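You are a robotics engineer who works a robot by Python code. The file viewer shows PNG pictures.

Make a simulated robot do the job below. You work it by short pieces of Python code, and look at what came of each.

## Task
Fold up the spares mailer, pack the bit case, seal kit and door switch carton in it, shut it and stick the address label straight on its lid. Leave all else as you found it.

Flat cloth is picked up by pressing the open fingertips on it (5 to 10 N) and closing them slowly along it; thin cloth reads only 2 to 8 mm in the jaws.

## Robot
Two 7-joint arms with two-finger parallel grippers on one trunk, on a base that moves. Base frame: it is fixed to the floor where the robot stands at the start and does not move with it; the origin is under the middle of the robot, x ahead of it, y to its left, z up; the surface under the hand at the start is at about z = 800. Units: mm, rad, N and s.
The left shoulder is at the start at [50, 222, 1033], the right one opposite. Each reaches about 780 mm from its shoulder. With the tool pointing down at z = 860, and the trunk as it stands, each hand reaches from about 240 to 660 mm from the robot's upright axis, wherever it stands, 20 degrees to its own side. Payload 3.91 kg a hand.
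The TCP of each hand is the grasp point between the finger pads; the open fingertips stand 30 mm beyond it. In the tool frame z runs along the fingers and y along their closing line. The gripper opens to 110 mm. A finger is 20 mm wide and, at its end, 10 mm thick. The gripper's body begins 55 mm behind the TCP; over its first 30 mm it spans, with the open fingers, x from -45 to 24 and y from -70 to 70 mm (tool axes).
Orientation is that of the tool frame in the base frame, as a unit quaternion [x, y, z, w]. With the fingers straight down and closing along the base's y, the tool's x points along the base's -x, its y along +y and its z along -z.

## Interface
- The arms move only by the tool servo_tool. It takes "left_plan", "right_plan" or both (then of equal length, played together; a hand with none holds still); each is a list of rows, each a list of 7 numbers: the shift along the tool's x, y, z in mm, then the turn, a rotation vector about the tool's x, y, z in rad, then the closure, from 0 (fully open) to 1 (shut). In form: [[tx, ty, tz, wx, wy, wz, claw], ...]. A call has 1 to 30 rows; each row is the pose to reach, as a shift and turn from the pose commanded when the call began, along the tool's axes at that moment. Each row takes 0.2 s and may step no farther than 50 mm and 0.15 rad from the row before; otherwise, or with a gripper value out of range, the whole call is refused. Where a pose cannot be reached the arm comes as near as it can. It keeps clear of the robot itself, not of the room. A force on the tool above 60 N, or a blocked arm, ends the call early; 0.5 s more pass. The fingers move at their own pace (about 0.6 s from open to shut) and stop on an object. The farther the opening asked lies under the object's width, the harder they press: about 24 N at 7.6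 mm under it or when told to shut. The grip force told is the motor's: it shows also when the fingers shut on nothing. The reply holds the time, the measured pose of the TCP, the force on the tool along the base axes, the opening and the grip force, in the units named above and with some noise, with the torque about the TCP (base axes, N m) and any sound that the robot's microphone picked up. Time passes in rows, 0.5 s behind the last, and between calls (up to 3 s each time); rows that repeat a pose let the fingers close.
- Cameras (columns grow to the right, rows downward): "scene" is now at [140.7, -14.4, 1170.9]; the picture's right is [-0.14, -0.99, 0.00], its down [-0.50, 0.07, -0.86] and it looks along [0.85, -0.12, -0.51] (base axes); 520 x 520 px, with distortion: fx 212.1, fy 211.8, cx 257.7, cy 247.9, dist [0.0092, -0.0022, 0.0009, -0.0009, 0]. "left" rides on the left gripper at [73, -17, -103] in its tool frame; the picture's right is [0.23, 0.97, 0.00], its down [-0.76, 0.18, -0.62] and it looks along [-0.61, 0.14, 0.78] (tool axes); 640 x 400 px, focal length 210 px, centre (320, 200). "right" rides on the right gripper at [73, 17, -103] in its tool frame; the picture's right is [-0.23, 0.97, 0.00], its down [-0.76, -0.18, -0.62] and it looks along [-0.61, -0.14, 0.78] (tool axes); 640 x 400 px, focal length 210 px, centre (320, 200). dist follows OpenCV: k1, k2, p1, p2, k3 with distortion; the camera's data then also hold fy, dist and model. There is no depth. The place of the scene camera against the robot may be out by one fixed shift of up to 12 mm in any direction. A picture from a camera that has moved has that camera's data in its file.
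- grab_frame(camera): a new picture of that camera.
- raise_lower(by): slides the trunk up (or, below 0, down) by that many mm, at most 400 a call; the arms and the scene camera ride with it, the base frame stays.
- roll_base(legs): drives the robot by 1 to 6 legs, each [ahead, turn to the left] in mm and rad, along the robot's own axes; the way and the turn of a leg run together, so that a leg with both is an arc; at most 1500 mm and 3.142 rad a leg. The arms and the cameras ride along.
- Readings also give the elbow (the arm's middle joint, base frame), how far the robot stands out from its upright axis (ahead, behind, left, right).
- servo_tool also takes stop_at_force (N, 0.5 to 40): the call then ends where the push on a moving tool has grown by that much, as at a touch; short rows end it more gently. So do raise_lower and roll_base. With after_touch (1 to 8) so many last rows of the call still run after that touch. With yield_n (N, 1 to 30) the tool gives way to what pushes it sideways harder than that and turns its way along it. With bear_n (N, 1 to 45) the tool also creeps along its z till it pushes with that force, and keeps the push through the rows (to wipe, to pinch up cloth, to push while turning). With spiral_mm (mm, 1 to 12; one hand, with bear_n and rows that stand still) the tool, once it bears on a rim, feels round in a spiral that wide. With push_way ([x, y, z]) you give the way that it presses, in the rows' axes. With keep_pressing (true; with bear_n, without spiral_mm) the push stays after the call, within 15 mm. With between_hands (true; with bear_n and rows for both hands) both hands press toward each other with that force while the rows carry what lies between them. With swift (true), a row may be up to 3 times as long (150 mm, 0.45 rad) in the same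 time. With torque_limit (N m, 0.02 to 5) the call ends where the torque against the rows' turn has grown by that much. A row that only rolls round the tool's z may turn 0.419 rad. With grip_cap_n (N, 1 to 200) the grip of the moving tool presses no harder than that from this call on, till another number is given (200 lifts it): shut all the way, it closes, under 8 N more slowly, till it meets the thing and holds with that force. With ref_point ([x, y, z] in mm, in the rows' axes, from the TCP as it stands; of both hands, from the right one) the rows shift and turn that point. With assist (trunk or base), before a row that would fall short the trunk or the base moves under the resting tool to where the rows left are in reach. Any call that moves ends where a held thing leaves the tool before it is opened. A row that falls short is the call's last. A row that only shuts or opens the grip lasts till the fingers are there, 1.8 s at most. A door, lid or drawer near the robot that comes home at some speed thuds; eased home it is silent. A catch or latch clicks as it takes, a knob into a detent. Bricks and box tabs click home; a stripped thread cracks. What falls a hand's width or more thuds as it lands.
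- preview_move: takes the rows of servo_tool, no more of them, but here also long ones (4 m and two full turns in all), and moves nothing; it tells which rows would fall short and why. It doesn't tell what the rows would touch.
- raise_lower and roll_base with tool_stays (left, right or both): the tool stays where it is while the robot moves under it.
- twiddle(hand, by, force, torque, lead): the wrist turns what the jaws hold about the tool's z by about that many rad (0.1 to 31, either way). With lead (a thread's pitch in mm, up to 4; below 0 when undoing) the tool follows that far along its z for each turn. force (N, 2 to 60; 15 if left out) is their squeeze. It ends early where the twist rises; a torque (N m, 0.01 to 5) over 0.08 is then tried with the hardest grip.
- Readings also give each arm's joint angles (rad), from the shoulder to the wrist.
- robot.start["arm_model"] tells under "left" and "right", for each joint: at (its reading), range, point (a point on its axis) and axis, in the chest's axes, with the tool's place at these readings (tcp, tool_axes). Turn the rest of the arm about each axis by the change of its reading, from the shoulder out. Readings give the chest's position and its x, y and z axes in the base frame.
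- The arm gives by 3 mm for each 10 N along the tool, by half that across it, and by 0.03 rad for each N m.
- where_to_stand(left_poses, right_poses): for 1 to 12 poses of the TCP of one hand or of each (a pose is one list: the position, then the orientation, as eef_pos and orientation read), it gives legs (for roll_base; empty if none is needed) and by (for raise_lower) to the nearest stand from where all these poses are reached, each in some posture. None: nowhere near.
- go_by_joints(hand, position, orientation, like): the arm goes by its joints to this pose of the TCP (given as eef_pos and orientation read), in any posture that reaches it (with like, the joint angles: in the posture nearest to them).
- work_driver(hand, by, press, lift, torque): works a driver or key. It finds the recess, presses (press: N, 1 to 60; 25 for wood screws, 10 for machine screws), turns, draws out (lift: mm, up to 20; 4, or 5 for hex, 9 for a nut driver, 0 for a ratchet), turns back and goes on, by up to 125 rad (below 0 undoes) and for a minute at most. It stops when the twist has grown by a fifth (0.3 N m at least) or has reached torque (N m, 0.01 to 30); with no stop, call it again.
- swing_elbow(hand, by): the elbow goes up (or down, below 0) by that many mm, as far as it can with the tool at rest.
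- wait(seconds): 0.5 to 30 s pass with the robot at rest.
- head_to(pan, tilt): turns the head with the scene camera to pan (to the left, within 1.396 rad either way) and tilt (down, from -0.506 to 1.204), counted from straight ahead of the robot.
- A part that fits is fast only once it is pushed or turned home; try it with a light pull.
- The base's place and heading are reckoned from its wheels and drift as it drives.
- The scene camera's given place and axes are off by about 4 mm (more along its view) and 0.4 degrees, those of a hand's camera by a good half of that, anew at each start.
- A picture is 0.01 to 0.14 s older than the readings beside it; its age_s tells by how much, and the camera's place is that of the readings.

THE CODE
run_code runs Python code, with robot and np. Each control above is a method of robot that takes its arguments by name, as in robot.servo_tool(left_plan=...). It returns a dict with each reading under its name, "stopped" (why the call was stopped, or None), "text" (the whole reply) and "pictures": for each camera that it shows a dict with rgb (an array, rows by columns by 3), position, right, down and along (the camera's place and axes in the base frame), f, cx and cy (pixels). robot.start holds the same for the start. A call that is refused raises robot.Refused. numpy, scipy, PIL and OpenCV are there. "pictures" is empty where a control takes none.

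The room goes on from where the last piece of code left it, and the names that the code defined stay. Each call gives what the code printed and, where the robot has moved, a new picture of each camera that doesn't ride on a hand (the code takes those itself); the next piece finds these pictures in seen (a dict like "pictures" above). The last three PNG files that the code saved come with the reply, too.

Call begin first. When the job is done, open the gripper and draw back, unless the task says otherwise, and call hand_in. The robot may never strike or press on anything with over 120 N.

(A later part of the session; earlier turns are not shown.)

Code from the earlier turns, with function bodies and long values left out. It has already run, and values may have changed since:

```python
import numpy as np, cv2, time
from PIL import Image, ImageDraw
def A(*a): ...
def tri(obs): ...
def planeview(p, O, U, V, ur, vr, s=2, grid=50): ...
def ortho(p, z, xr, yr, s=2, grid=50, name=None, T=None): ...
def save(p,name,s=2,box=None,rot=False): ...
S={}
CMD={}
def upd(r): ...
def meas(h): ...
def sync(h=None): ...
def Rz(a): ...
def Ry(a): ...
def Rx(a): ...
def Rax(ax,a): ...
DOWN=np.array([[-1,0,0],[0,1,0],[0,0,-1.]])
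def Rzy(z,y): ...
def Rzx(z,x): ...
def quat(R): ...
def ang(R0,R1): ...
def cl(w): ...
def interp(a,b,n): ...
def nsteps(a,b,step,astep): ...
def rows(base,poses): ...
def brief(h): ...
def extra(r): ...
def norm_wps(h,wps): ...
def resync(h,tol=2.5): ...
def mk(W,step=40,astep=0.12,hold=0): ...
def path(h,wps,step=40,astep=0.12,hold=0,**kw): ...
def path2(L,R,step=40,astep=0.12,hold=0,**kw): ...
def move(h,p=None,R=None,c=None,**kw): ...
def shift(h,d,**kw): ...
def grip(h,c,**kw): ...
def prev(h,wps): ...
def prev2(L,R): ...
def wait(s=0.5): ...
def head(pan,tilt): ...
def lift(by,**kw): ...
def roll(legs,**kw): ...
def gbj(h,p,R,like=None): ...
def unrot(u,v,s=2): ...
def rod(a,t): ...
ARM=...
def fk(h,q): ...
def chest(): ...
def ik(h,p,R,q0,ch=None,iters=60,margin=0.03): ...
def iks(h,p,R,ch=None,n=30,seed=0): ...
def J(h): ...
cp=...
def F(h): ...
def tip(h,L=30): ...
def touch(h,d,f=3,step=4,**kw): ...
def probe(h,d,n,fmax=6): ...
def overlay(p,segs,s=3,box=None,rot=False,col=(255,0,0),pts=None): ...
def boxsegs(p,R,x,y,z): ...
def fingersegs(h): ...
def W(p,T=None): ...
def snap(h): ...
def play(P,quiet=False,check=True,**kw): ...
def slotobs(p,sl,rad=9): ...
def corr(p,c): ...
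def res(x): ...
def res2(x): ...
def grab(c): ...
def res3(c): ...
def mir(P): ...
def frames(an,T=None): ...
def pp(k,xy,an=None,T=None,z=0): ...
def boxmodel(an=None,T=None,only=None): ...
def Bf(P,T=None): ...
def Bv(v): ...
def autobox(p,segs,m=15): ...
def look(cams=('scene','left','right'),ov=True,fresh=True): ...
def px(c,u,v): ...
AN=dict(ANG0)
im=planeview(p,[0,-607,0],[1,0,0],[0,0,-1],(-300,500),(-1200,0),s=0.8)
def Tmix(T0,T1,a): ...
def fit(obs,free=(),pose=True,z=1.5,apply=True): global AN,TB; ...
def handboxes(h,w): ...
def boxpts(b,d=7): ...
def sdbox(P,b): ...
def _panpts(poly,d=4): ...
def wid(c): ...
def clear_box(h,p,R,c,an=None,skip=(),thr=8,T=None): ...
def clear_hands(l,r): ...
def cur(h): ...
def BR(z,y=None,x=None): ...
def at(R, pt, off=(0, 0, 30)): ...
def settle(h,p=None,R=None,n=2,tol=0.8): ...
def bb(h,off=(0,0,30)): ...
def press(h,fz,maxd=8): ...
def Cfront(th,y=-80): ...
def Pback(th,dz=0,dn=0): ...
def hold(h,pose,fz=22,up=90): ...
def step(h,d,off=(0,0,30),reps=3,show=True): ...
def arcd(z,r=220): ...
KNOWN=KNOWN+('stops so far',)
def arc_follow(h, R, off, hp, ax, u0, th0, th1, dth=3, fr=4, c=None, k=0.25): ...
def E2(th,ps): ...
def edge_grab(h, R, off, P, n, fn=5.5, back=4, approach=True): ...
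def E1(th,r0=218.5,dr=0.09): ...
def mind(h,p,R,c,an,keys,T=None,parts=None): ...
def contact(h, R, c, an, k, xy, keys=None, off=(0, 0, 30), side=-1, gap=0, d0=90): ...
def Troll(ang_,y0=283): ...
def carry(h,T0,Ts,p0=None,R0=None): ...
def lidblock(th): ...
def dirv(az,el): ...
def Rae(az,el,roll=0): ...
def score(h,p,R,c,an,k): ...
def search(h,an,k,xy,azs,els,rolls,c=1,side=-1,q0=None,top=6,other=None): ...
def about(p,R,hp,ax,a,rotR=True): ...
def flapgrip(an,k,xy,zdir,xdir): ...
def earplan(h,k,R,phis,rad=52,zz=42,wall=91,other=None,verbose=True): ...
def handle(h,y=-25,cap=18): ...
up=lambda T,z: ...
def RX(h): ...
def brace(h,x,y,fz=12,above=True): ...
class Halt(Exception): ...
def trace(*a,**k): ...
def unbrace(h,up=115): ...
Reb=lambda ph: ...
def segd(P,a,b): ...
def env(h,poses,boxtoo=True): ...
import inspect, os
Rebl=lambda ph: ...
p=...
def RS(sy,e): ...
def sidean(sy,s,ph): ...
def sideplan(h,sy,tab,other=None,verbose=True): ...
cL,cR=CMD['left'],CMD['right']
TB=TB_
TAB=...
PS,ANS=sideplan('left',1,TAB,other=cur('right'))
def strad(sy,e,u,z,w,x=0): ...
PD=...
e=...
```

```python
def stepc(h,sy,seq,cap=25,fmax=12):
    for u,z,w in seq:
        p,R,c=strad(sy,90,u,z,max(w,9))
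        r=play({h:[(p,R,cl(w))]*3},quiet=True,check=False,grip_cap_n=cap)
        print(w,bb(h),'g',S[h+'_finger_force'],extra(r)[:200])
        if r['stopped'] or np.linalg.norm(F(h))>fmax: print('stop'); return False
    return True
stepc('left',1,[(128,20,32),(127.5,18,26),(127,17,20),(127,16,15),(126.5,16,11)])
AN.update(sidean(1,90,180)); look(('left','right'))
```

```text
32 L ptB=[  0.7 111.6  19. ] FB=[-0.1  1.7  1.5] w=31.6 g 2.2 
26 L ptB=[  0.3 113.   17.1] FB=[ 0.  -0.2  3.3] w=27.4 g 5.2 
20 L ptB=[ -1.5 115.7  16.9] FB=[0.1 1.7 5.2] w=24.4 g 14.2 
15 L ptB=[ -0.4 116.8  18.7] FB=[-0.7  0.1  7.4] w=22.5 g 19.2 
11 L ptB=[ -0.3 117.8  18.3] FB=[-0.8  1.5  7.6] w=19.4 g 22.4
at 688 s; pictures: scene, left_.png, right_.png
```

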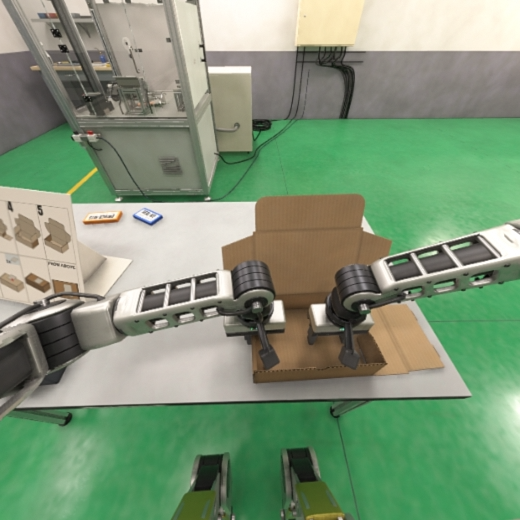

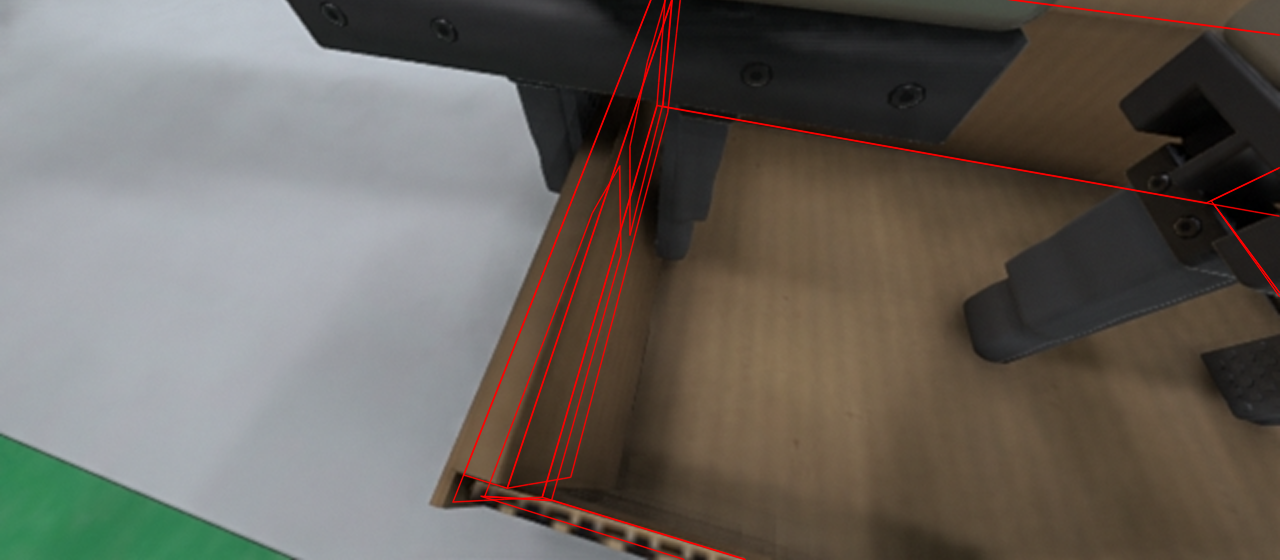

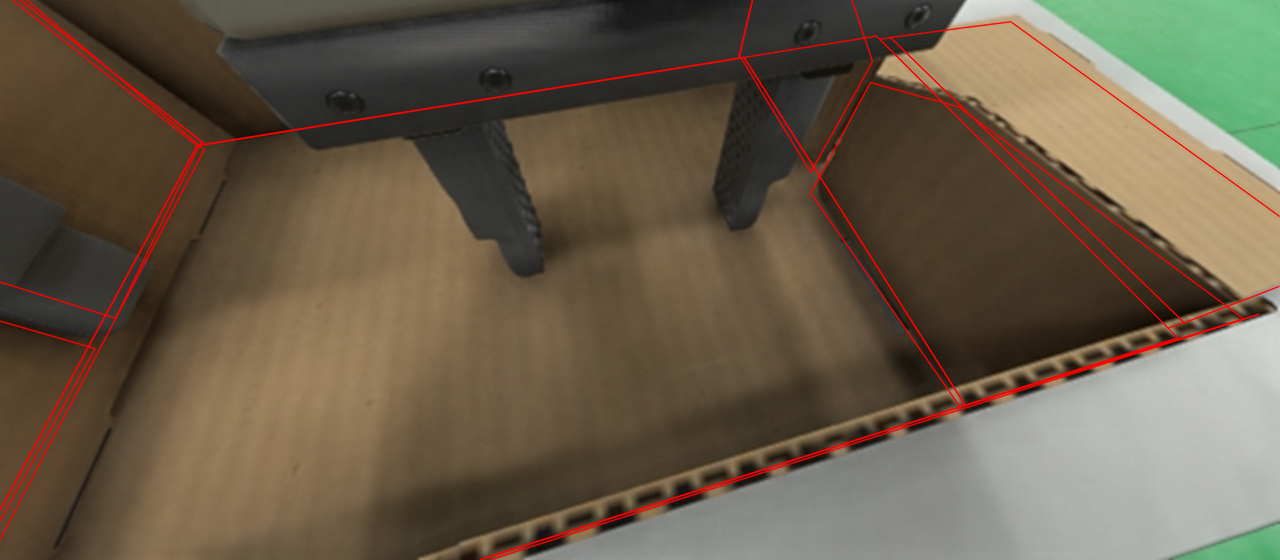

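```python
stepc('left',1,[(126.5,18,11),(126.5,19.5,11),(126.5,20.5,9)],cap=25)
```

```text
11 L ptB=[ -0.7 117.4  18.5] FB=[ 0.1 -0.2  6.4] w=17.9 g 18.6 
11 L ptB=[ -0.5 120.1  17.6] FB=[ 1.6 -2.   1.4] w=16.4 g 14.9 
9 L ptB=[ -0.3 123.   19. ] FB=[-1.1  1.5  0.1] w=10.8 g 5.1
at 690 s; pictures: scene
```

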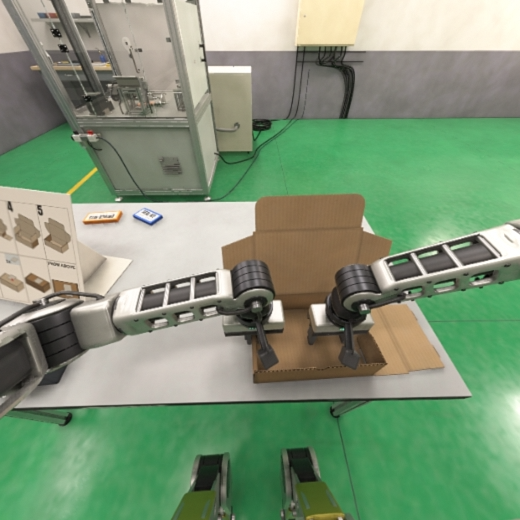

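```python
r=play({'left':[(CMD['left'][0],CMD['left'][1],1)]*3},quiet=True,check=False,grip_cap_n=25)
print(r['text'])
look(('left','right'),ov=False)
```

```text
t: 691.1
left_eef_pos: [503.4, -620.3, 849.4]
left_orientation: [0.0, 1.0, 0.003, -0.001]
left_contact_force: [-1.6, 2.1, -0.1]
left_mean force: [-1.32, 2.66, -0.28]
left_wrist_torque: [0.02, 0.0, -0.01]
left_width: 8.8
left_finger_force: 23.6
left_joint angles: [0.833, 0.241, -1.388, 1.815, -2.271, 1.712, -1.681]
left_elbow: [459.1, -339.5, 1014.0]
right_eef_pos: [499.3, -790.4, 832.8]
right_orientation: [0.005, 1.0, 0.0, 0.0]
right_contact_force: [-0.2, -2.3, 12.9]
right_mean force: [-0.8, -1.99, 12.61]
right_wrist_torque: [-0.03, 0.01, -0.04]
right_width: 64.8
right_finger_force: 0.0
right_joint angles: [1.47, 0.777, -2.175, 2.098, -2.019, 1.044, -1.672]
right_elbow: [457.7, -1032.9, 1175.0]
left joints allow a turn about the tool's z of: [1.571, -5.061]
trunk travel left (down, up): [-451.0, 31.0]
robot x, y, heading: [188.0, -612.1, -0.014]
stands out: [362.0, 293.0, 328.0, 489.0]
chest position: [185.7, -612.2, 1208.8]
chest axes: [[1.0, -0.0057, 0.0009], [0.0057, 1.0, -0.0004], [-0.0009, 0.0004, 1.0]]
head pan, tilt: [-0.052, 0.801]
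stops so far: 1, the hardest at 76 N
at 692 s; pictures: scene, left_.png, right_.png
```

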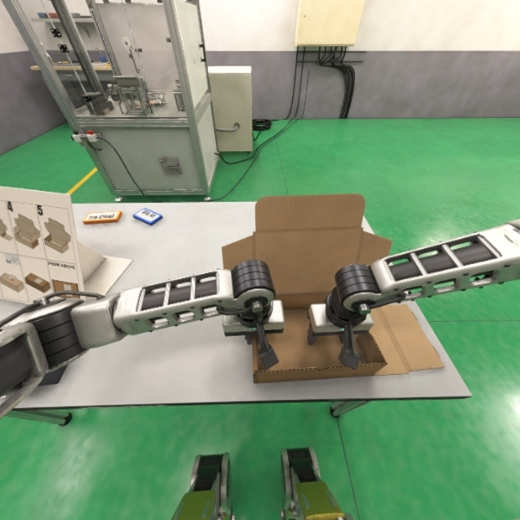

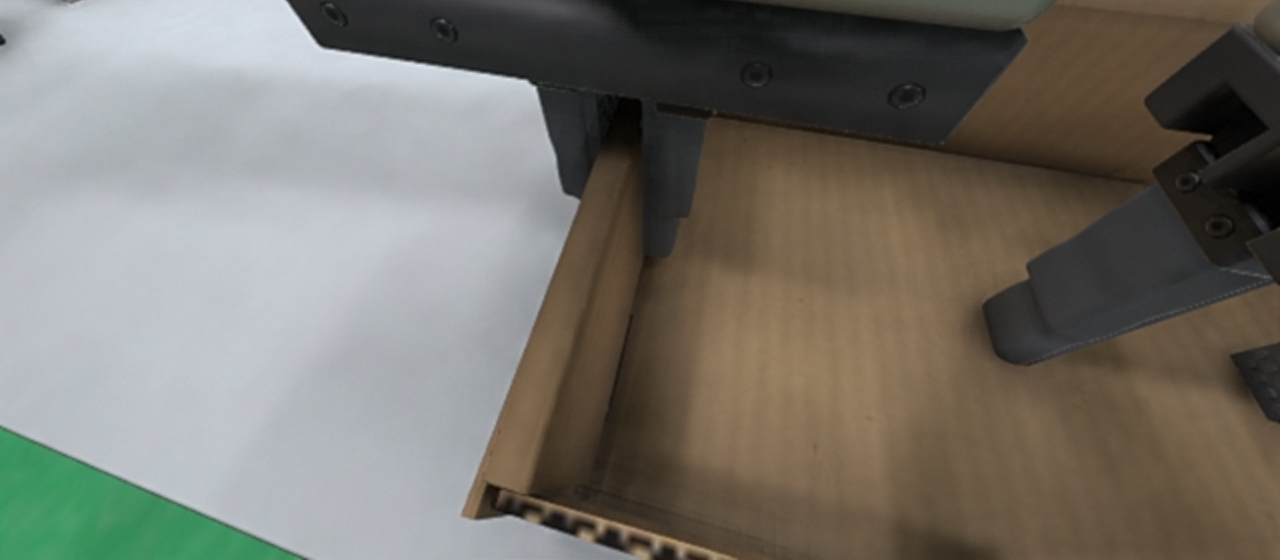

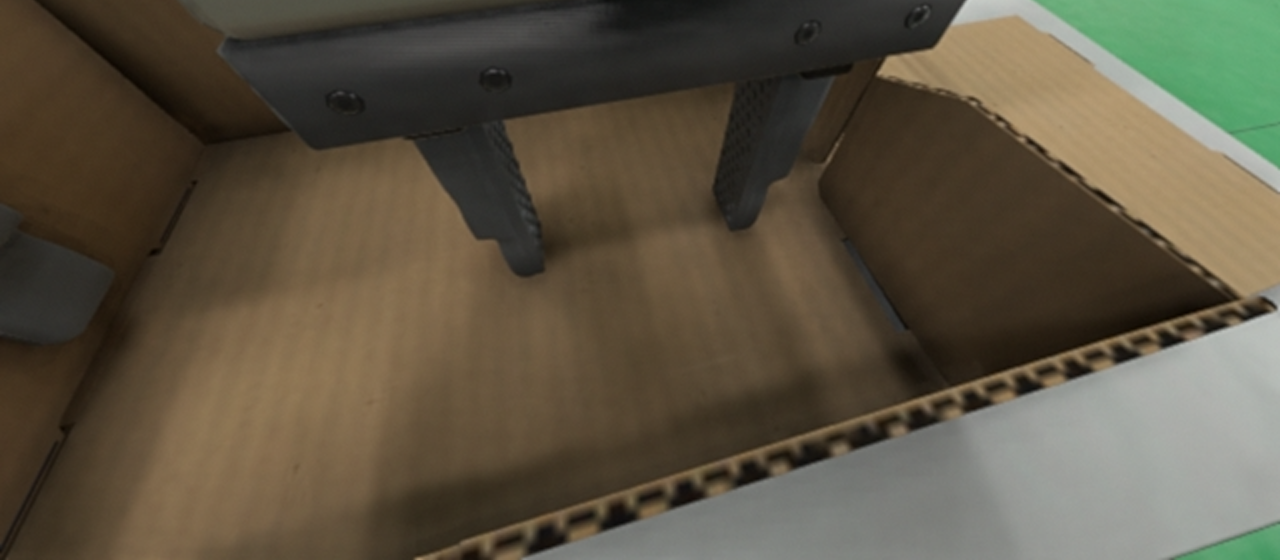

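```python
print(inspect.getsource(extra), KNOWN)
for i in range(2):
    p,R=CMD['left']; r=play({'left':[(p+Bv([0,0.4,-1.5]),R,1)]*3},quiet=True,check=False)
    print(bb('left'),[l for l in r['text'].split('\n') if not l.startswith(('left','right','t:','chest','trunk','robot','stands','head'))])
p=grab('right'); im=Image.fromarray(p['rgb']).rotate(180).crop((0,160,200,400)).resize((1000,1200),Image.BICUBIC); im.save('a.png')
```

```text
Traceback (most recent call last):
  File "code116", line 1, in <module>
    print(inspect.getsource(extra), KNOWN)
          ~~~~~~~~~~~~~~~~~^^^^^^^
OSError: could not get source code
at 692 s; pictures: none, as the robot has not moved
```

```python
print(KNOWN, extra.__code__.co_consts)
for i in range(2):
    p,R=CMD['left']; r=play({'left':[(p+Bv([0,0.4,-1.5]),R,1)]*3},quiet=True,check=False)
    print(bb('left'),[l for l in r['text'].split('\n') if not l.startswith(('left','right','t:','chest','trunk','robot','stands','head'))])
p=grab('right'); im=Image.fromarray(p['rgb']).rotate(180).crop((0,160,200,400)).resize((1000,1200),Image.BICUBIC); im.save('a.png')
```

```text
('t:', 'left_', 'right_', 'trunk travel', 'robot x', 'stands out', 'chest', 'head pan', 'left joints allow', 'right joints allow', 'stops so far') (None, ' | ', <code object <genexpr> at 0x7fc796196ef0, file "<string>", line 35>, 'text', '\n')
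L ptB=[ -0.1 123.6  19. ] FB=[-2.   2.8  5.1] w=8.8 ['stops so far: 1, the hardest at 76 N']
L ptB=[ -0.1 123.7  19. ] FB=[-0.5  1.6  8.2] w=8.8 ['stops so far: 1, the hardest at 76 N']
at 693 s; pictures: scene, a.png
```

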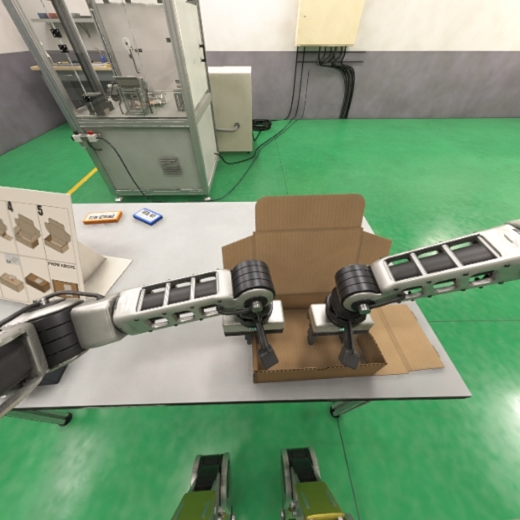

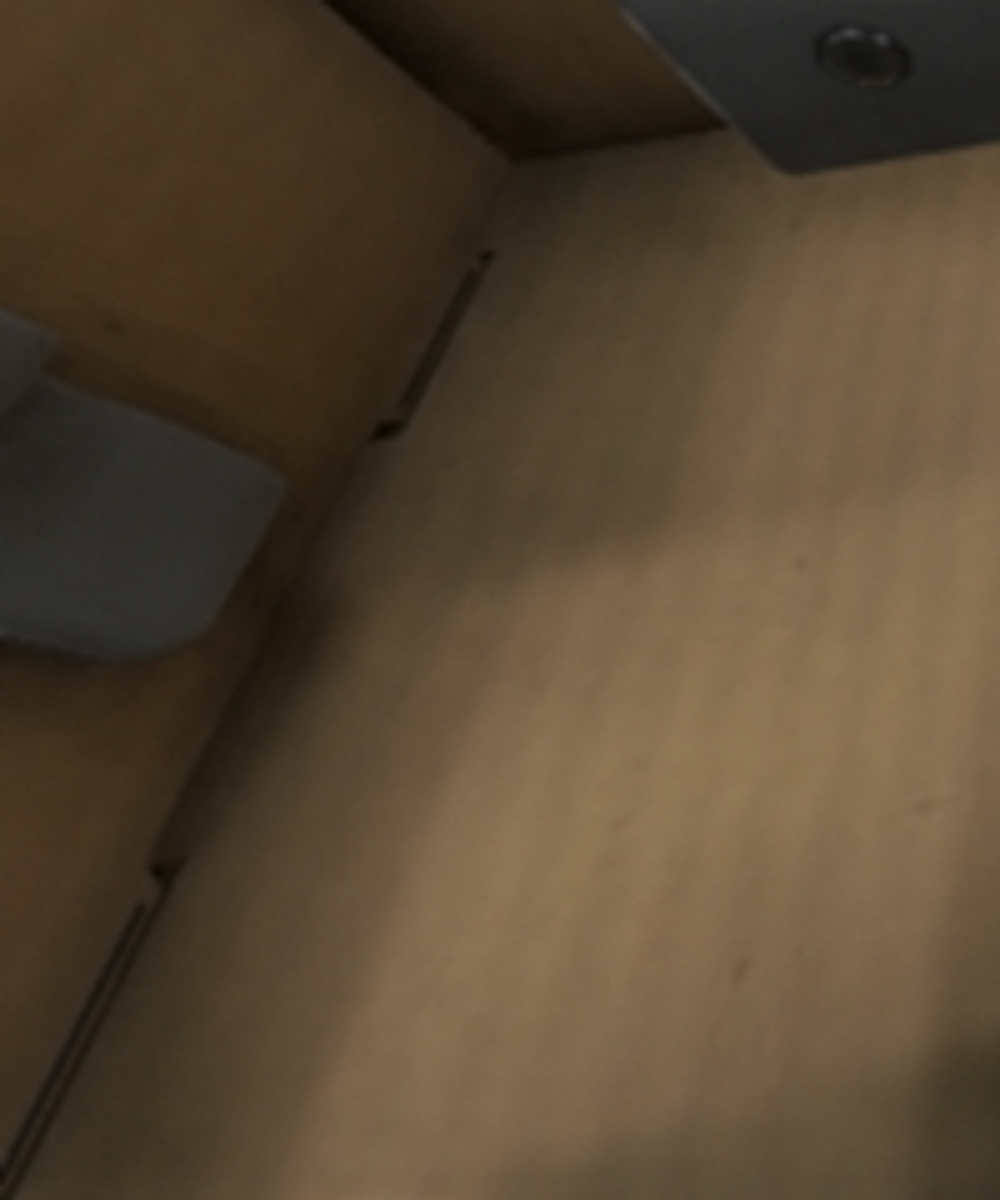

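```python
print([k for k in S.keys()][24:])
p,R=CMD['left']; 
r=play({'left':[(p+Bv([0,0,2.3]),R,1)]*2},quiet=True,check=False)
p,R=CMD['left']
for w in (13,18,26):
    r=play({'left':[(p,R,cl(w))]*3},quiet=True,check=False); print(bb('left'),S['left_finger_force'],extra(r))
look(('left','right'),ov=False)
```

```text
['chest position', 'chest axes', 'head pan, tilt', "left joints allow a turn about the tool's z of", 'left hand out of reach, approached as far as the arm can', "right joints allow a turn about the tool's z of", 'stopped in row 12 (right hand)', 'right hand out of reach, approached as far as the arm can', 'stopped in row 7 (right hand)', 'stopped in row 10 (right hand)', 'stopped in row 8 (right hand)', 'stops so far', 'stopped in row 2 (left hand)']
L ptB=[ -0.  123.1  19.3] FB=[-0.6 -0.1  0.3] w=13.2 0.0 
L ptB=[ -0.4 123.3  19.6] FB=[ 0.1 -0.1  0.7] w=17.7 0.1 
L ptB=[ -0.2 123.4  19.3] FB=[-0.2 -0.4 -0.3] w=25.9 0.1
at 697 s; pictures: scene, left_.png, right_.png
```

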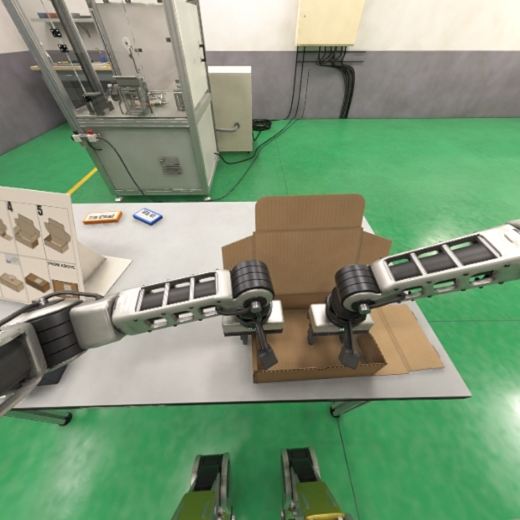

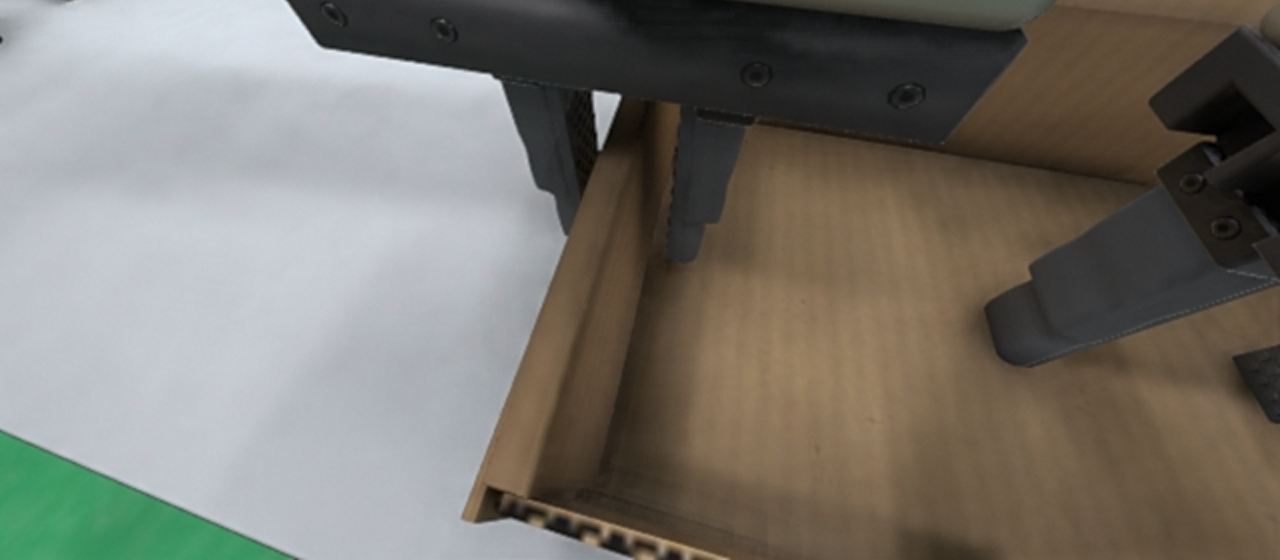

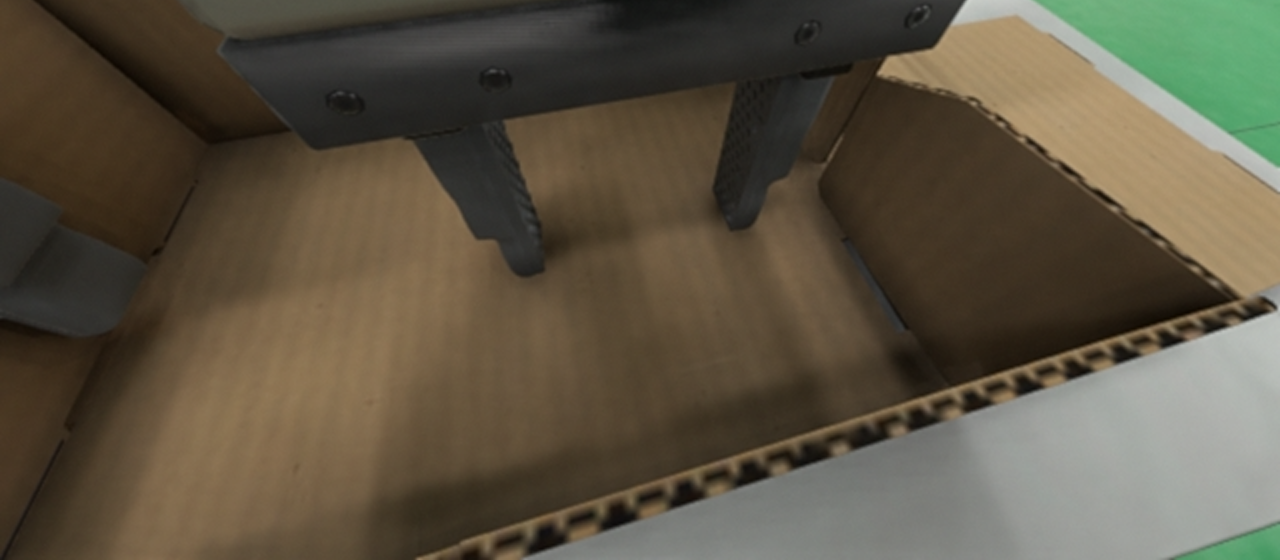

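```python
AN.update(sideL=89.5,stripL=90,innerL=90,earFL=90,earBL=90)
sync('left'); shift('left',[0,0,95],quiet=True)
shift('right',[0,0,10],quiet=True); sync('right'); shift('right',[0,0,115],quiet=True)
R40=RS(-1,40); R65=RS(-1,65)
wp=[(at(R65,[0,-230,120]),R65,1),(at(R40,[0,-305,60]),R40,1),(at(R40,[0,-305,13]),R40,1)]
print(prev('right',wp))
path('right',wp,step=30,quiet=True); settle('right'); print(bb('right'))
look(('scene','right','left'))
```

```text
right hand would fall short: row 2, 3 (row 2: joint 7 at its end (1 is at the shoulder); short by 105.0 mm and 0.419 rad; another posture of the arm reaches the last pose; with assist the robot looks for a place from which the rows are in reach)
Traceback (most recent call last):
  File "code119", line 7, in <module>
    path('right',wp,step=30,quiet=True); settle('right'); print(bb('right'))
    ~~~~^^^^^^^^^^^^^^^^^^^^^^^^^^^^^^^
  File "code22", line 11, in play
    if 'every row is in reach' not in r['text'] or 'short' in r['text']: raise RuntimeError('PREVIEW: '+r['text'])
                                                                         ^^^^^^^^^^^^^^^^^^^^^^^^^^^^^^^^^^^^^^^^^
RuntimeError: PREVIEW: right hand would fall short: row 8, 9, 10, 11, 12, 13 (row 8: joint 3, 7 at its end (1 is at the shoulder); short by 19.0 mm and 0.07 rad; another posture of the arm reaches the last pose; with assist the robot looks for a place from which the rows are in reach)
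at 701 s; pictures: scene
```

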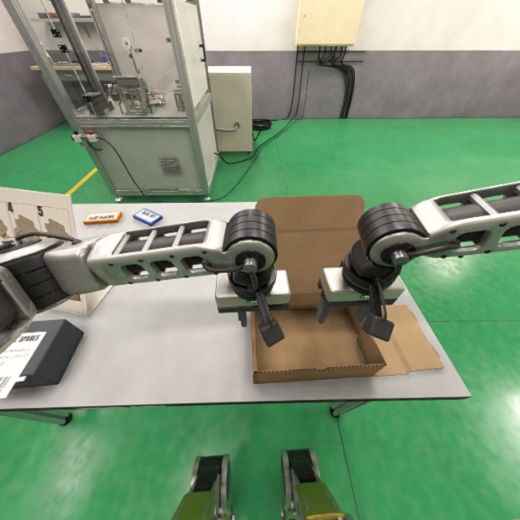

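```python
print(ARM['right']['rng'].T, ARM['left']['rng'].T)
print(J('right'),J('left'))
TABR=[(17,11,40,0,36),(24,14,40,0,36),(33,19,40,0,36),(43,22,40,0,36),(53,22,40,0,36),(63,22,40,0,36),(72,22,42,10,36),(81,22,44,22,36),(90,22,46,34,36),(90,36,50,44,36),(90,52,55,44,36),(90,68,60,44,36),(90,84,66,44,36)]
PS,ANS=sideplan('right',-1,TABR,verbose=False)
PD=[strad(-1,*a) for a in [(71,129,66,44),(76,129,60,44),(81,129,54,44),(86,128.5,47,44),(90,128,40,44),(90,128,31,42),(90,128,23,38)]]
full=[(at(R40,[0,-305,13]),R40,1),(at(R40,[0,-275,13]),R40,1)]+PS+PD
def chain(h,q,poses):
    m=ARM[h]; mg=9; 
    for p,R,c in poses:
        q,e,pts=ik(h,p,R,q)
        if e>3e-3: return -1,q
        mg=min(mg,np.minimum(q-m['rng'][:,0],m['rng'][:,1]-q).min())
    return round(mg,2),q
for dy in (0,70,120):
    fl=[(p+A(0,dy,0),R,c) for p,R,c in full]
    print('dy',dy,prev('right',fl[::-1])[:200])
    for mg,q,pts in iks('right',fl[0][0],fl[0][1],n=30)[:5]:
        m2,q2=chain('right',q,fl); print('  ',round(mg,2),np.round(q,2),np.round(pts[3]),m2,np.round(q2,2))
```

```text
[[-1.152 -0.401 -2.566  0.035 -2.862 -2.007 -3.002]
 [ 2.967  2.566  2.566  2.513  2.862  2.007  3.002]] [[-1.152 -0.401 -2.566  0.035 -2.862 -2.007 -3.002]
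 [ 2.967  2.566  2.566  2.513  2.862  2.007  3.002]]
[ 1.742  0.885 -2.049  2.293 -1.719  1.241 -1.733] [ 1.129  0.248 -1.414  1.953 -1.957  1.763 -1.503]
dy 0 right hand would fall short: row 16, 17, 18, 19, 20, 21, 22 (row 16: joint 7 at its end (1 is at the shoulder); short by 21.0 mm and 0.0 rad; another posture of the arm reaches the last pose; with ass
   0.42 [ 0.11  1.1  -0.33  1.   -1.1   1.59  2.58] [  268. -1097.  1074.] -1 [ 1.97  1.49 -2.54  1.89 -0.74  0.91  2.97]
   0.37 [ 0.08  1.06 -0.22  1.    1.96 -1.63 -0.54] [  266. -1092.  1064.] 0.33 [ 0.33  0.93 -0.75  2.14  0.89 -1.63  0.89]
   0.37 [ 0.08  1.05 -0.21  1.    1.95 -1.64 -0.54] [  266. -1091.  1062.] 0.32 [ 0.32  0.93 -0.75  2.14  0.89 -1.64  0.88]
   0.36 [ 0.08  1.05 -0.2   1.    1.94 -1.65 -0.54] [  266. -1090.  1061.] 0.32 [ 0.32  0.93 -0.74  2.14  0.89 -1.64  0.88]
   0.33 [ 0.07  1.01 -0.13  1.    1.88 -1.68 -0.53] [  265. -1086.  1054.] 0.3 [ 0.29  0.91 -0.7   2.14  0.87 -1.66  0.86]
dy 70 right hand would fall short: row 18, 19, 20, 21, 22 (row 18: joint 7 at its end (1 is at the shoulder); short by 21.0 mm and 0.0 rad; another posture of the arm reaches the last pose; with assist the 
   0.47 [-0.11  0.97 -0.03  1.33  1.86 -1.54 -0.32] [  236. -1080.  1042.] 0.18 [ 0.4   0.71 -0.86  2.13  0.78 -1.78  1.01]
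   0.42 [-0.11  0.92  0.04  1.33  1.79 -1.59 -0.31] [  234. -1071.  1030.] 0.15 [ 0.37  0.68 -0.81  2.13  0.75 -1.8   0.98]
   0.4 [-0.11  0.9   0.06  1.33  1.77 -1.61 -0.31] [  234. -1068.  1026.] 0.14 [ 0.35  0.67 -0.8   2.13  0.74 -1.81  0.97]
   0.37 [-0.11  0.87  0.09  1.33  1.74 -1.63 -0.3 ] [  234. -1063.  1020.] 0.13 [ 0.33  0.66 -0.77  2.13  0.72 -1.83  0.95]
   0.26 [-0.04  1.16 -0.34  1.33 -1.03  1.36  2.74] [  248. -1104.  1084.] -1 [ 1.9   1.36 -2.54  1.98 -0.65  0.72  2.97]
dy 120 right hand would fall short: row 19, 20, 21, 22 (row 19: joint 7 at its end (1 is at the shoulder); short by 18.0 mm and 0.017 rad; another posture of the arm reaches the last pose; with assist the ro
   0.52 [-0.16  0.89  0.01  1.51  1.77 -1.49 -0.19] [  224. -1065.  1023.] 0.1 [ 0.44  0.54 -0.93  2.08  0.7  -1.85  1.08]
   0.46 [-0.16  0.83  0.06  1.51  1.71 -1.54 -0.18] [  222. -1056.  1012.] 0.08 [ 0.41  0.52 -0.89  2.08  0.68 -1.87  1.05]
   0.36 [-0.14  0.73  0.17  1.51  1.6  -1.65 -0.17] [  223. -1035.   991.] 0.03 [ 0.35  0.47 -0.81  2.08  0.61 -1.92  0.99]
   0.33 [-0.14  0.71  0.19  1.51  1.58 -1.68 -0.17] [  223. -1030.   987.] 0.03 [ 0.35  0.47 -0.81  2.08  0.61 -1.92  0.99]
   0.27 [1.38 0.1  2.29 1.51 1.62 1.73 1.43] [ 523. -880. 1143.] -1 [ 1.88 -0.37  2.54  2.12  1.69  1.49  1.48]
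at 701 s; pictures: scene
```

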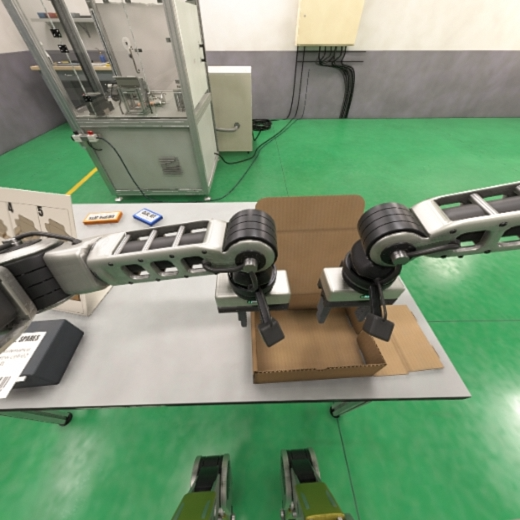

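```python
pF=A(400,-1120,1010)
print(prev('right',[(pF,DOWN)]))
path('right',[(CMD['right'][0]+A(-30,-20,40),None,1),(pF,DOWN,1)],quiet=True)
Rt=RS(-1,55); pT=A(430,-1130,1010)
q,e,pts=ik('right',pT,Rt,A(0.3,1.05,-0.45,1.4,1.5,-1.6,0.0)); print(np.round(q,2),e,J('right'))
# tool path for a straight joint move
cp,cR=chest()
for a in np.linspace(0,1,9):
    t,Rq,pts,axs=fk('right',J('right')*(1-a)+q*a); print(np.round(cR@t+cp),np.round((cR@Rq)[:,2],2))
```

```text
right hand would fall short: row 1 (row 1: joint 7 at its end (1 is at the shoulder); short by 31.0 mm and 0.0 rad; another posture of the arm reaches the last pose; with assist the robot looks for a place from which the rows are in reach)
Traceback (most recent call last):
  File "code121", line 3, in <module>
    path('right',[(CMD['right'][0]+A(-30,-20,40),None,1),(pF,DOWN,1)],quiet=True)
    ~~~~^^^^^^^^^^^^^^^^^^^^^^^^^^^^^^^^^^^^^^^^^^^^^^^^^^^^^^^^^^^^^^^^^^^^^^^^^
  File "code22", line 11, in play
    if 'every row is in reach' not in r['text'] or 'short' in r['text']: raise RuntimeError('PREVIEW: '+r['text'])
                                                                         ^^^^^^^^^^^^^^^^^^^^^^^^^^^^^^^^^^^^^^^^^
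RuntimeError: PREVIEW: right hand would fall short: row 10 (row 10: joint 7 at its end (1 is at the shoulder); short by 28.0 mm and 0.0 rad; another posture of the arm reaches the last pose; with assist the robot looks for a place from which the rows are in reach)
at 701 s; pictures: scene
```

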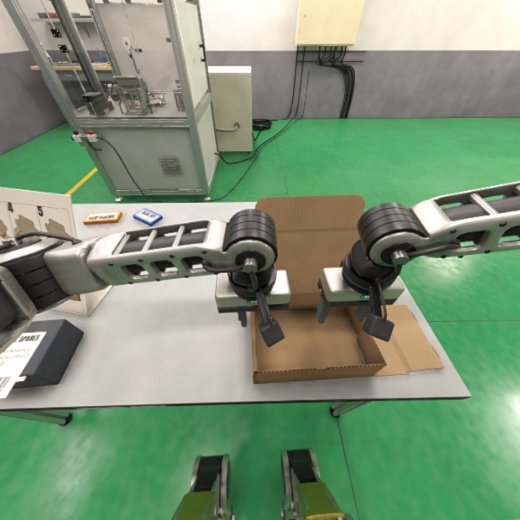

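```python
RF=Rz(-0.9)@DOWN
path('right',[(CMD['right'][0]+A(-30,-20,40),None,1),(pF,RF,1)],quiet=True)
Rt=RS(-1,55); pT=A(430,-1130,1010)
q,e,pts=ik('right',pT,Rt,A(0.3,1.05,-0.45,1.4,1.5,-1.6,0.0)); print(np.round(q,2),e,J('right'))
cp,cR=chest()
for a in np.linspace(0,1,9):
    t,Rq,pts,axs=fk('right',J('right')*(1-a)+q*a); print(np.round(cR@t+cp),np.round((cR@Rq)[:,2],2))
```

```text
[ 0.18  2.02 -0.92  1.52  2.71 -1.32 -0.73] 2.0897608790325037e-05 [ 1.925  2.086 -1.817  2.077 -1.693  1.709 -2.241]
[  400. -1123.  1007.] [ 0. -0. -1.]
[  448. -1060.  1030.] [ 0.28  0.44 -0.85]
[  508. -1050.  1091.] [ 0.62  0.6  -0.51]
[  561. -1111.  1142.] [ 0.9   0.37 -0.24]
[  577. -1209.  1143.] [ 0.97 -0.07 -0.23]
[  546. -1284.  1092.] [ 0.78 -0.39 -0.5 ]
[  488. -1289.  1025.] [ 0.42 -0.36 -0.83]
[  440. -1223.   988.] [ 0.11  0.04 -0.99]
[  430. -1130.  1010.] [ 0.    0.57 -0.82]
at 703 s; pictures: scene
```

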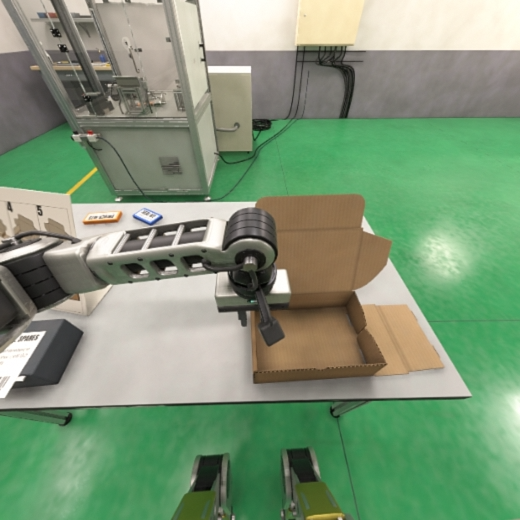

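```python
Rt=RS(-1,50); pT=A(460,-1120,950)
q,e,pts=ik('right',pT,Rt,A(0.2,1.3,-0.45,1.3,2.1,-1.5,-0.5)); print(np.round(q,2),e)
for a in np.linspace(0,1,7):
    t,Rq,pts,axs=fk('right',J('right')*(1-a)+q*a); print(np.round(cR@t+cp),end=' ')
gbj('right',pT,Rt,like=q)
wp=[(at(R40,[0,-305,60]),R40,1),(at(R40,[0,-305,13]),R40,1)]
path('right',wp,step=30,quiet=True); settle('right'); print(bb('right'))
print(prev('right',full))
look(('scene','right','left'))
```

```text
[-0.12  1.81 -0.65  1.37  2.7  -1.32 -0.74] 0.00021144940239961737
[  400. -1123.  1007.] [  474. -1054.  1050.] [  565. -1083.  1130.] [  614. -1201.  1137.] [  576. -1285.  1046.] [  496. -1239.   948.] [  460. -1120.   950.]  None
R p=[  459.9 -1119.7   949.2] err=[-0.1  0.3 -0.8] aerr=0.004 F=[0.6, 0.2, -0.4] T=[-0.03, 0.02, 0.02] w=0.0 g=18.7 [-0.108, 1.801, -0.651, 1.368, 2.686, -1.309, -0.735]
R ptB=[   0.  -306.1   13.1] FB=[-0.2  0.6 -0.2] w=0.0
every row is in reach
at 713 s; pictures: scene, scene_.png, right_.png, left_.png
```

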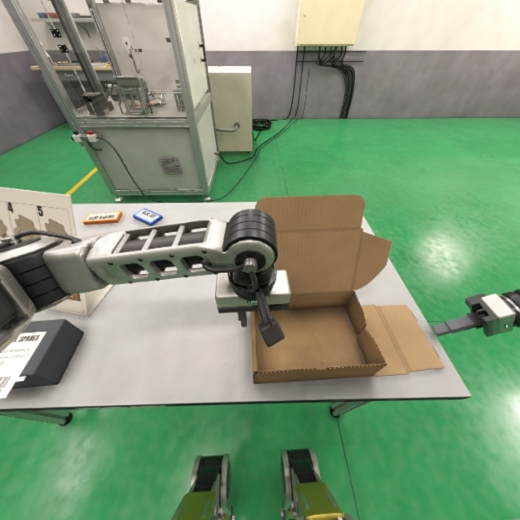

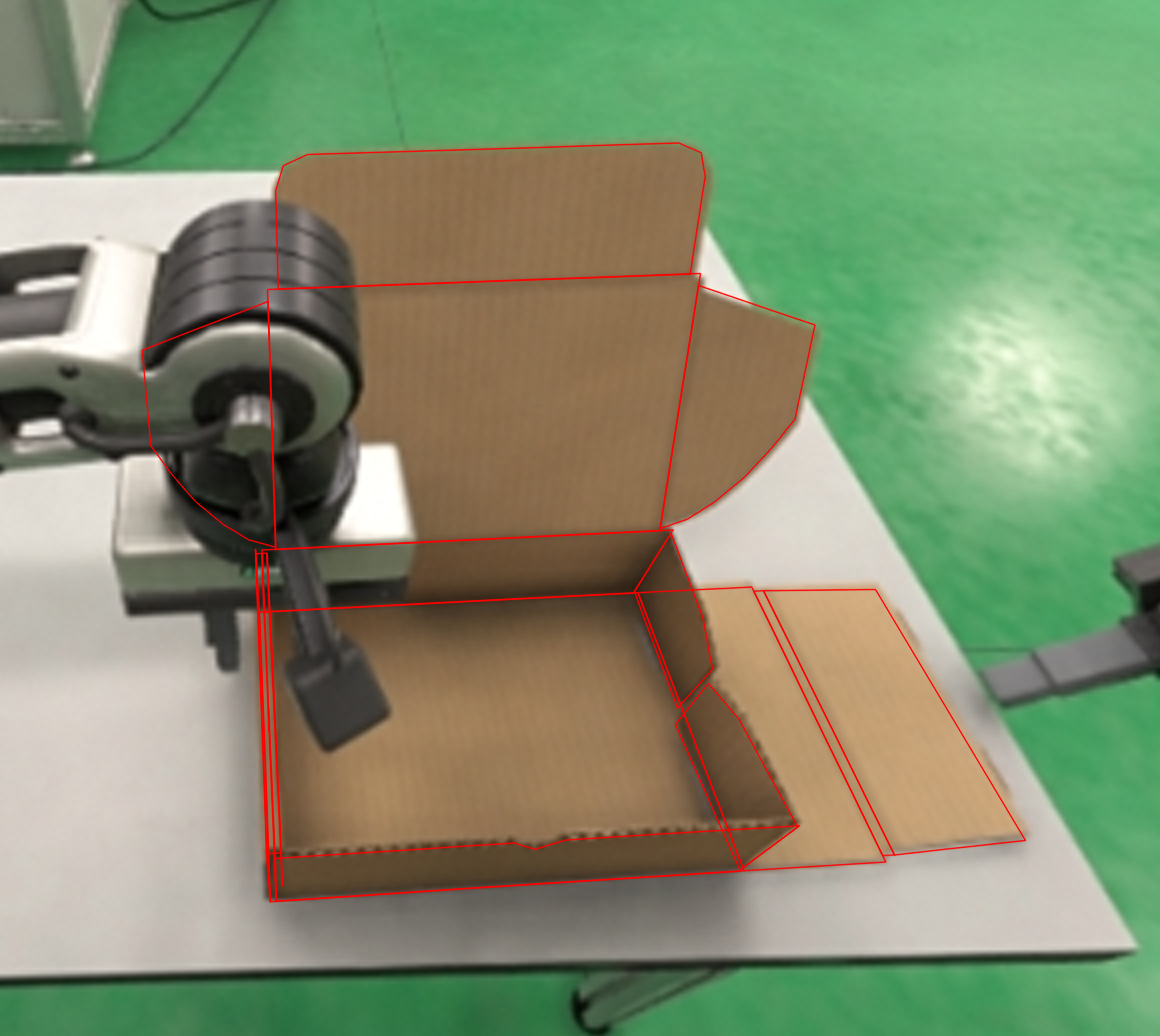

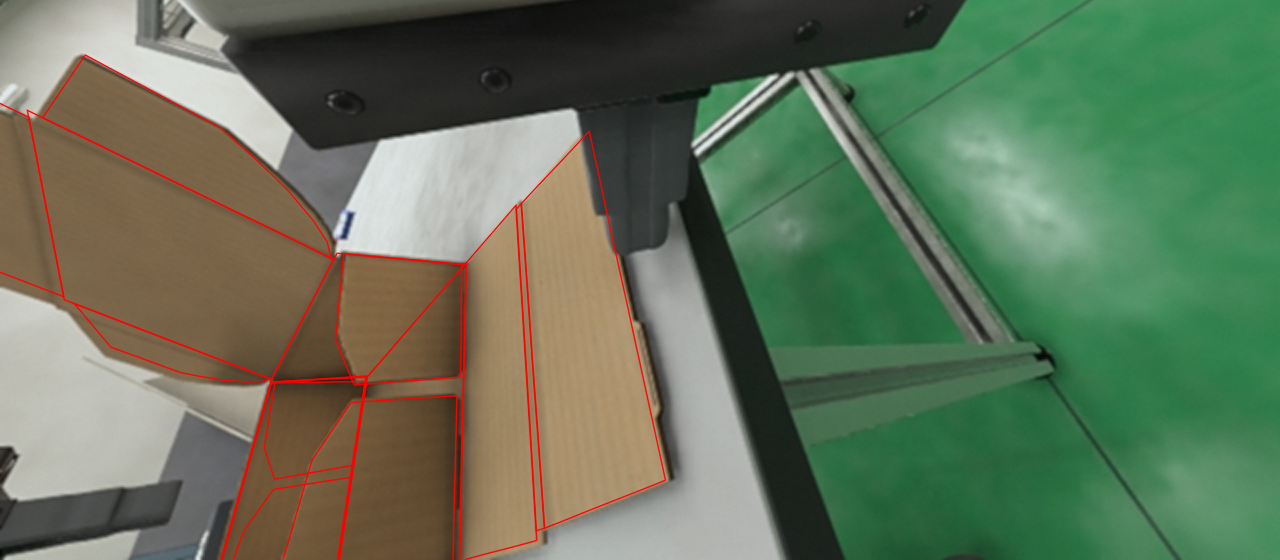

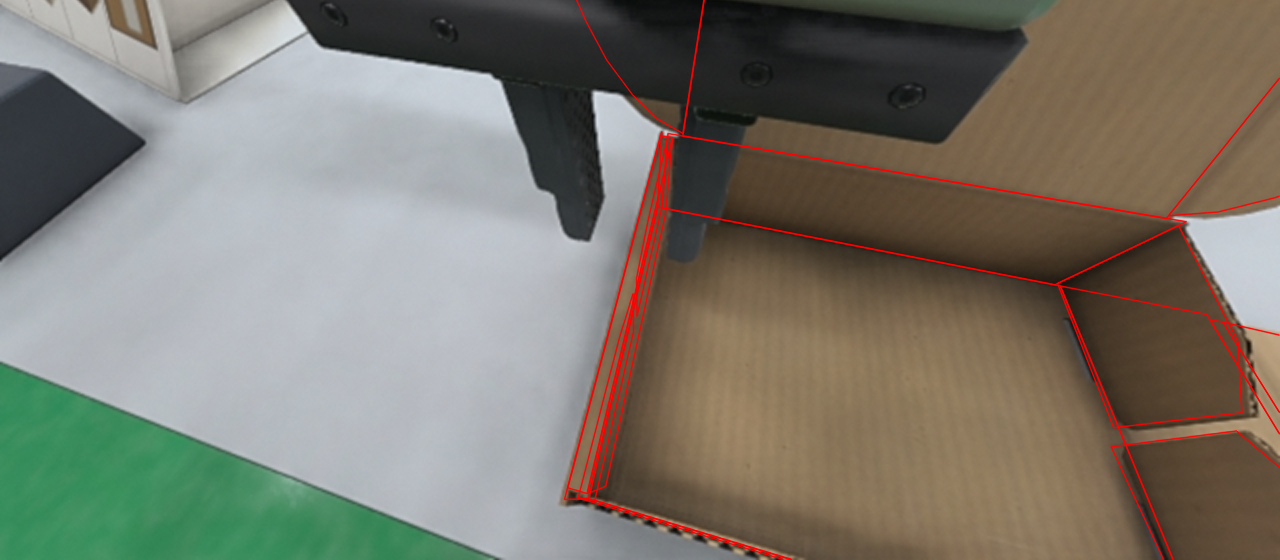

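```python
handle('left',-28); print(bb('left'))
T0=TB; pH,RH=CMD['left']
RL=carry('left',T0,[Troll(a,126) for a in (2,4,6,8,10,12)],pH,RH)
path('left',RL,step=12,quiet=True); print(bb('left'))
TB_=TB; TB=Troll(12,126); look(('scene','right')); TB=TB_
```

```text
L p=[ 424.8 -771.5  868. ] err=[0.5 0.  1.1] aerr=0.007 F=[0.2, 0.5, 0.4] T=[-0.01, 0.03, 0.01] w=2.8 g=24.1
L ptB=[-78.7 -27.9  37.6] FB=[0.2 0.5 0.4] w=2.8
L ptB=[-78.1 -16.6  69.2] FB=[-0.3 -0.  -0.3] w=2.8
at 724 s; pictures: scene, scene_.png, right_.png
```

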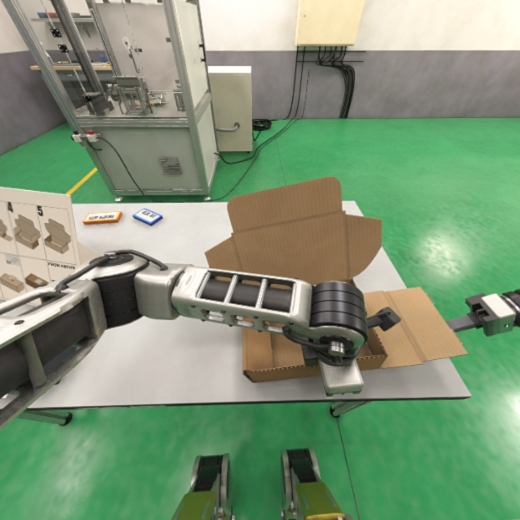

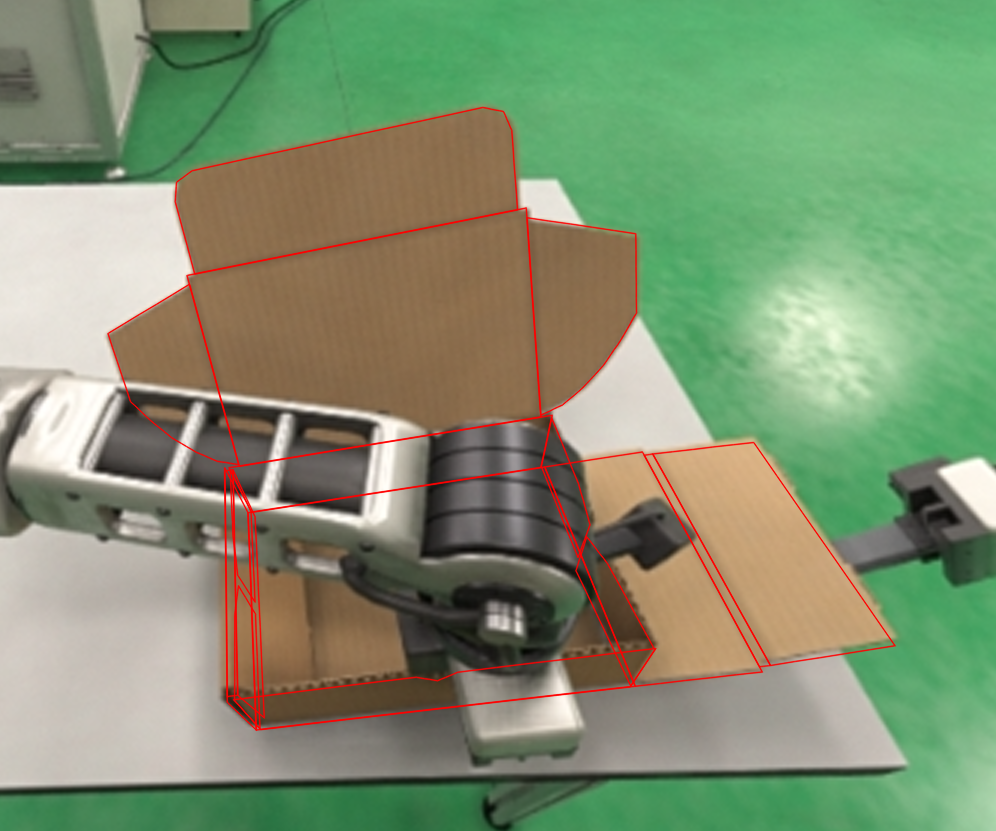

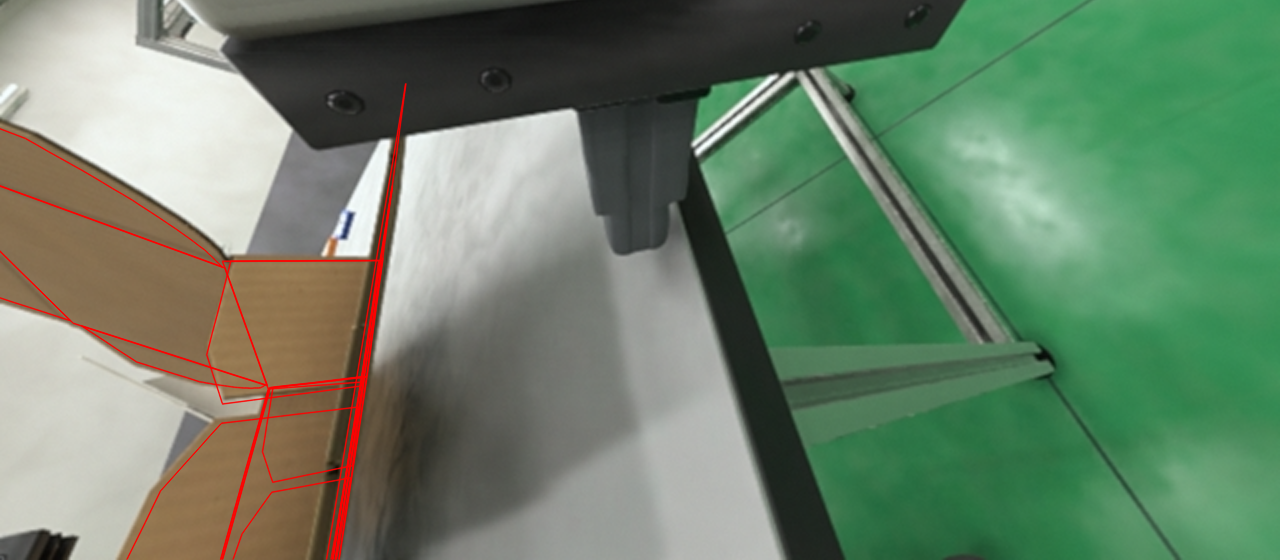

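```python
path('right',[(at(R40,[0,-246,14]),R40,1)],step=25,quiet=True); print(bb('right'))
path('left',RL[-2::-1]+[(pH,RH,1)],step=14,quiet=True); print(bb('left'),bb('right'))
grip('left',cl(30),quiet=True); sync('left'); shift('left',[0,0,85],quiet=True)
RV=BR([0,0,-1],x=[-1,0,0])
holdL2=(at(RV,[0,59,3]),RV,cl(62))
hold('left',holdL2,fz=15,up=115)
AN.update(sideR=13,stripR=5,innerR=4)
look()
```

```text
R ptB=[  -0.4 -246.8   14.9] FB=[-0.3 -1.  -0.6] w=0.0
L ptB=[-77.8 -27.1  37.7] FB=[ 0.3 -0.3  0. ] w=2.8 R ptB=[  -0.5 -247.2   14.5] FB=[ 0.4 -0.5 -0.6] w=0.0
L ptB=[-1.2 58.5  2.9] FB=[-0.9  3.1 14. ] w=62.1
at 738 s; pictures: scene, scene_.png, left_.png, right_.png
```

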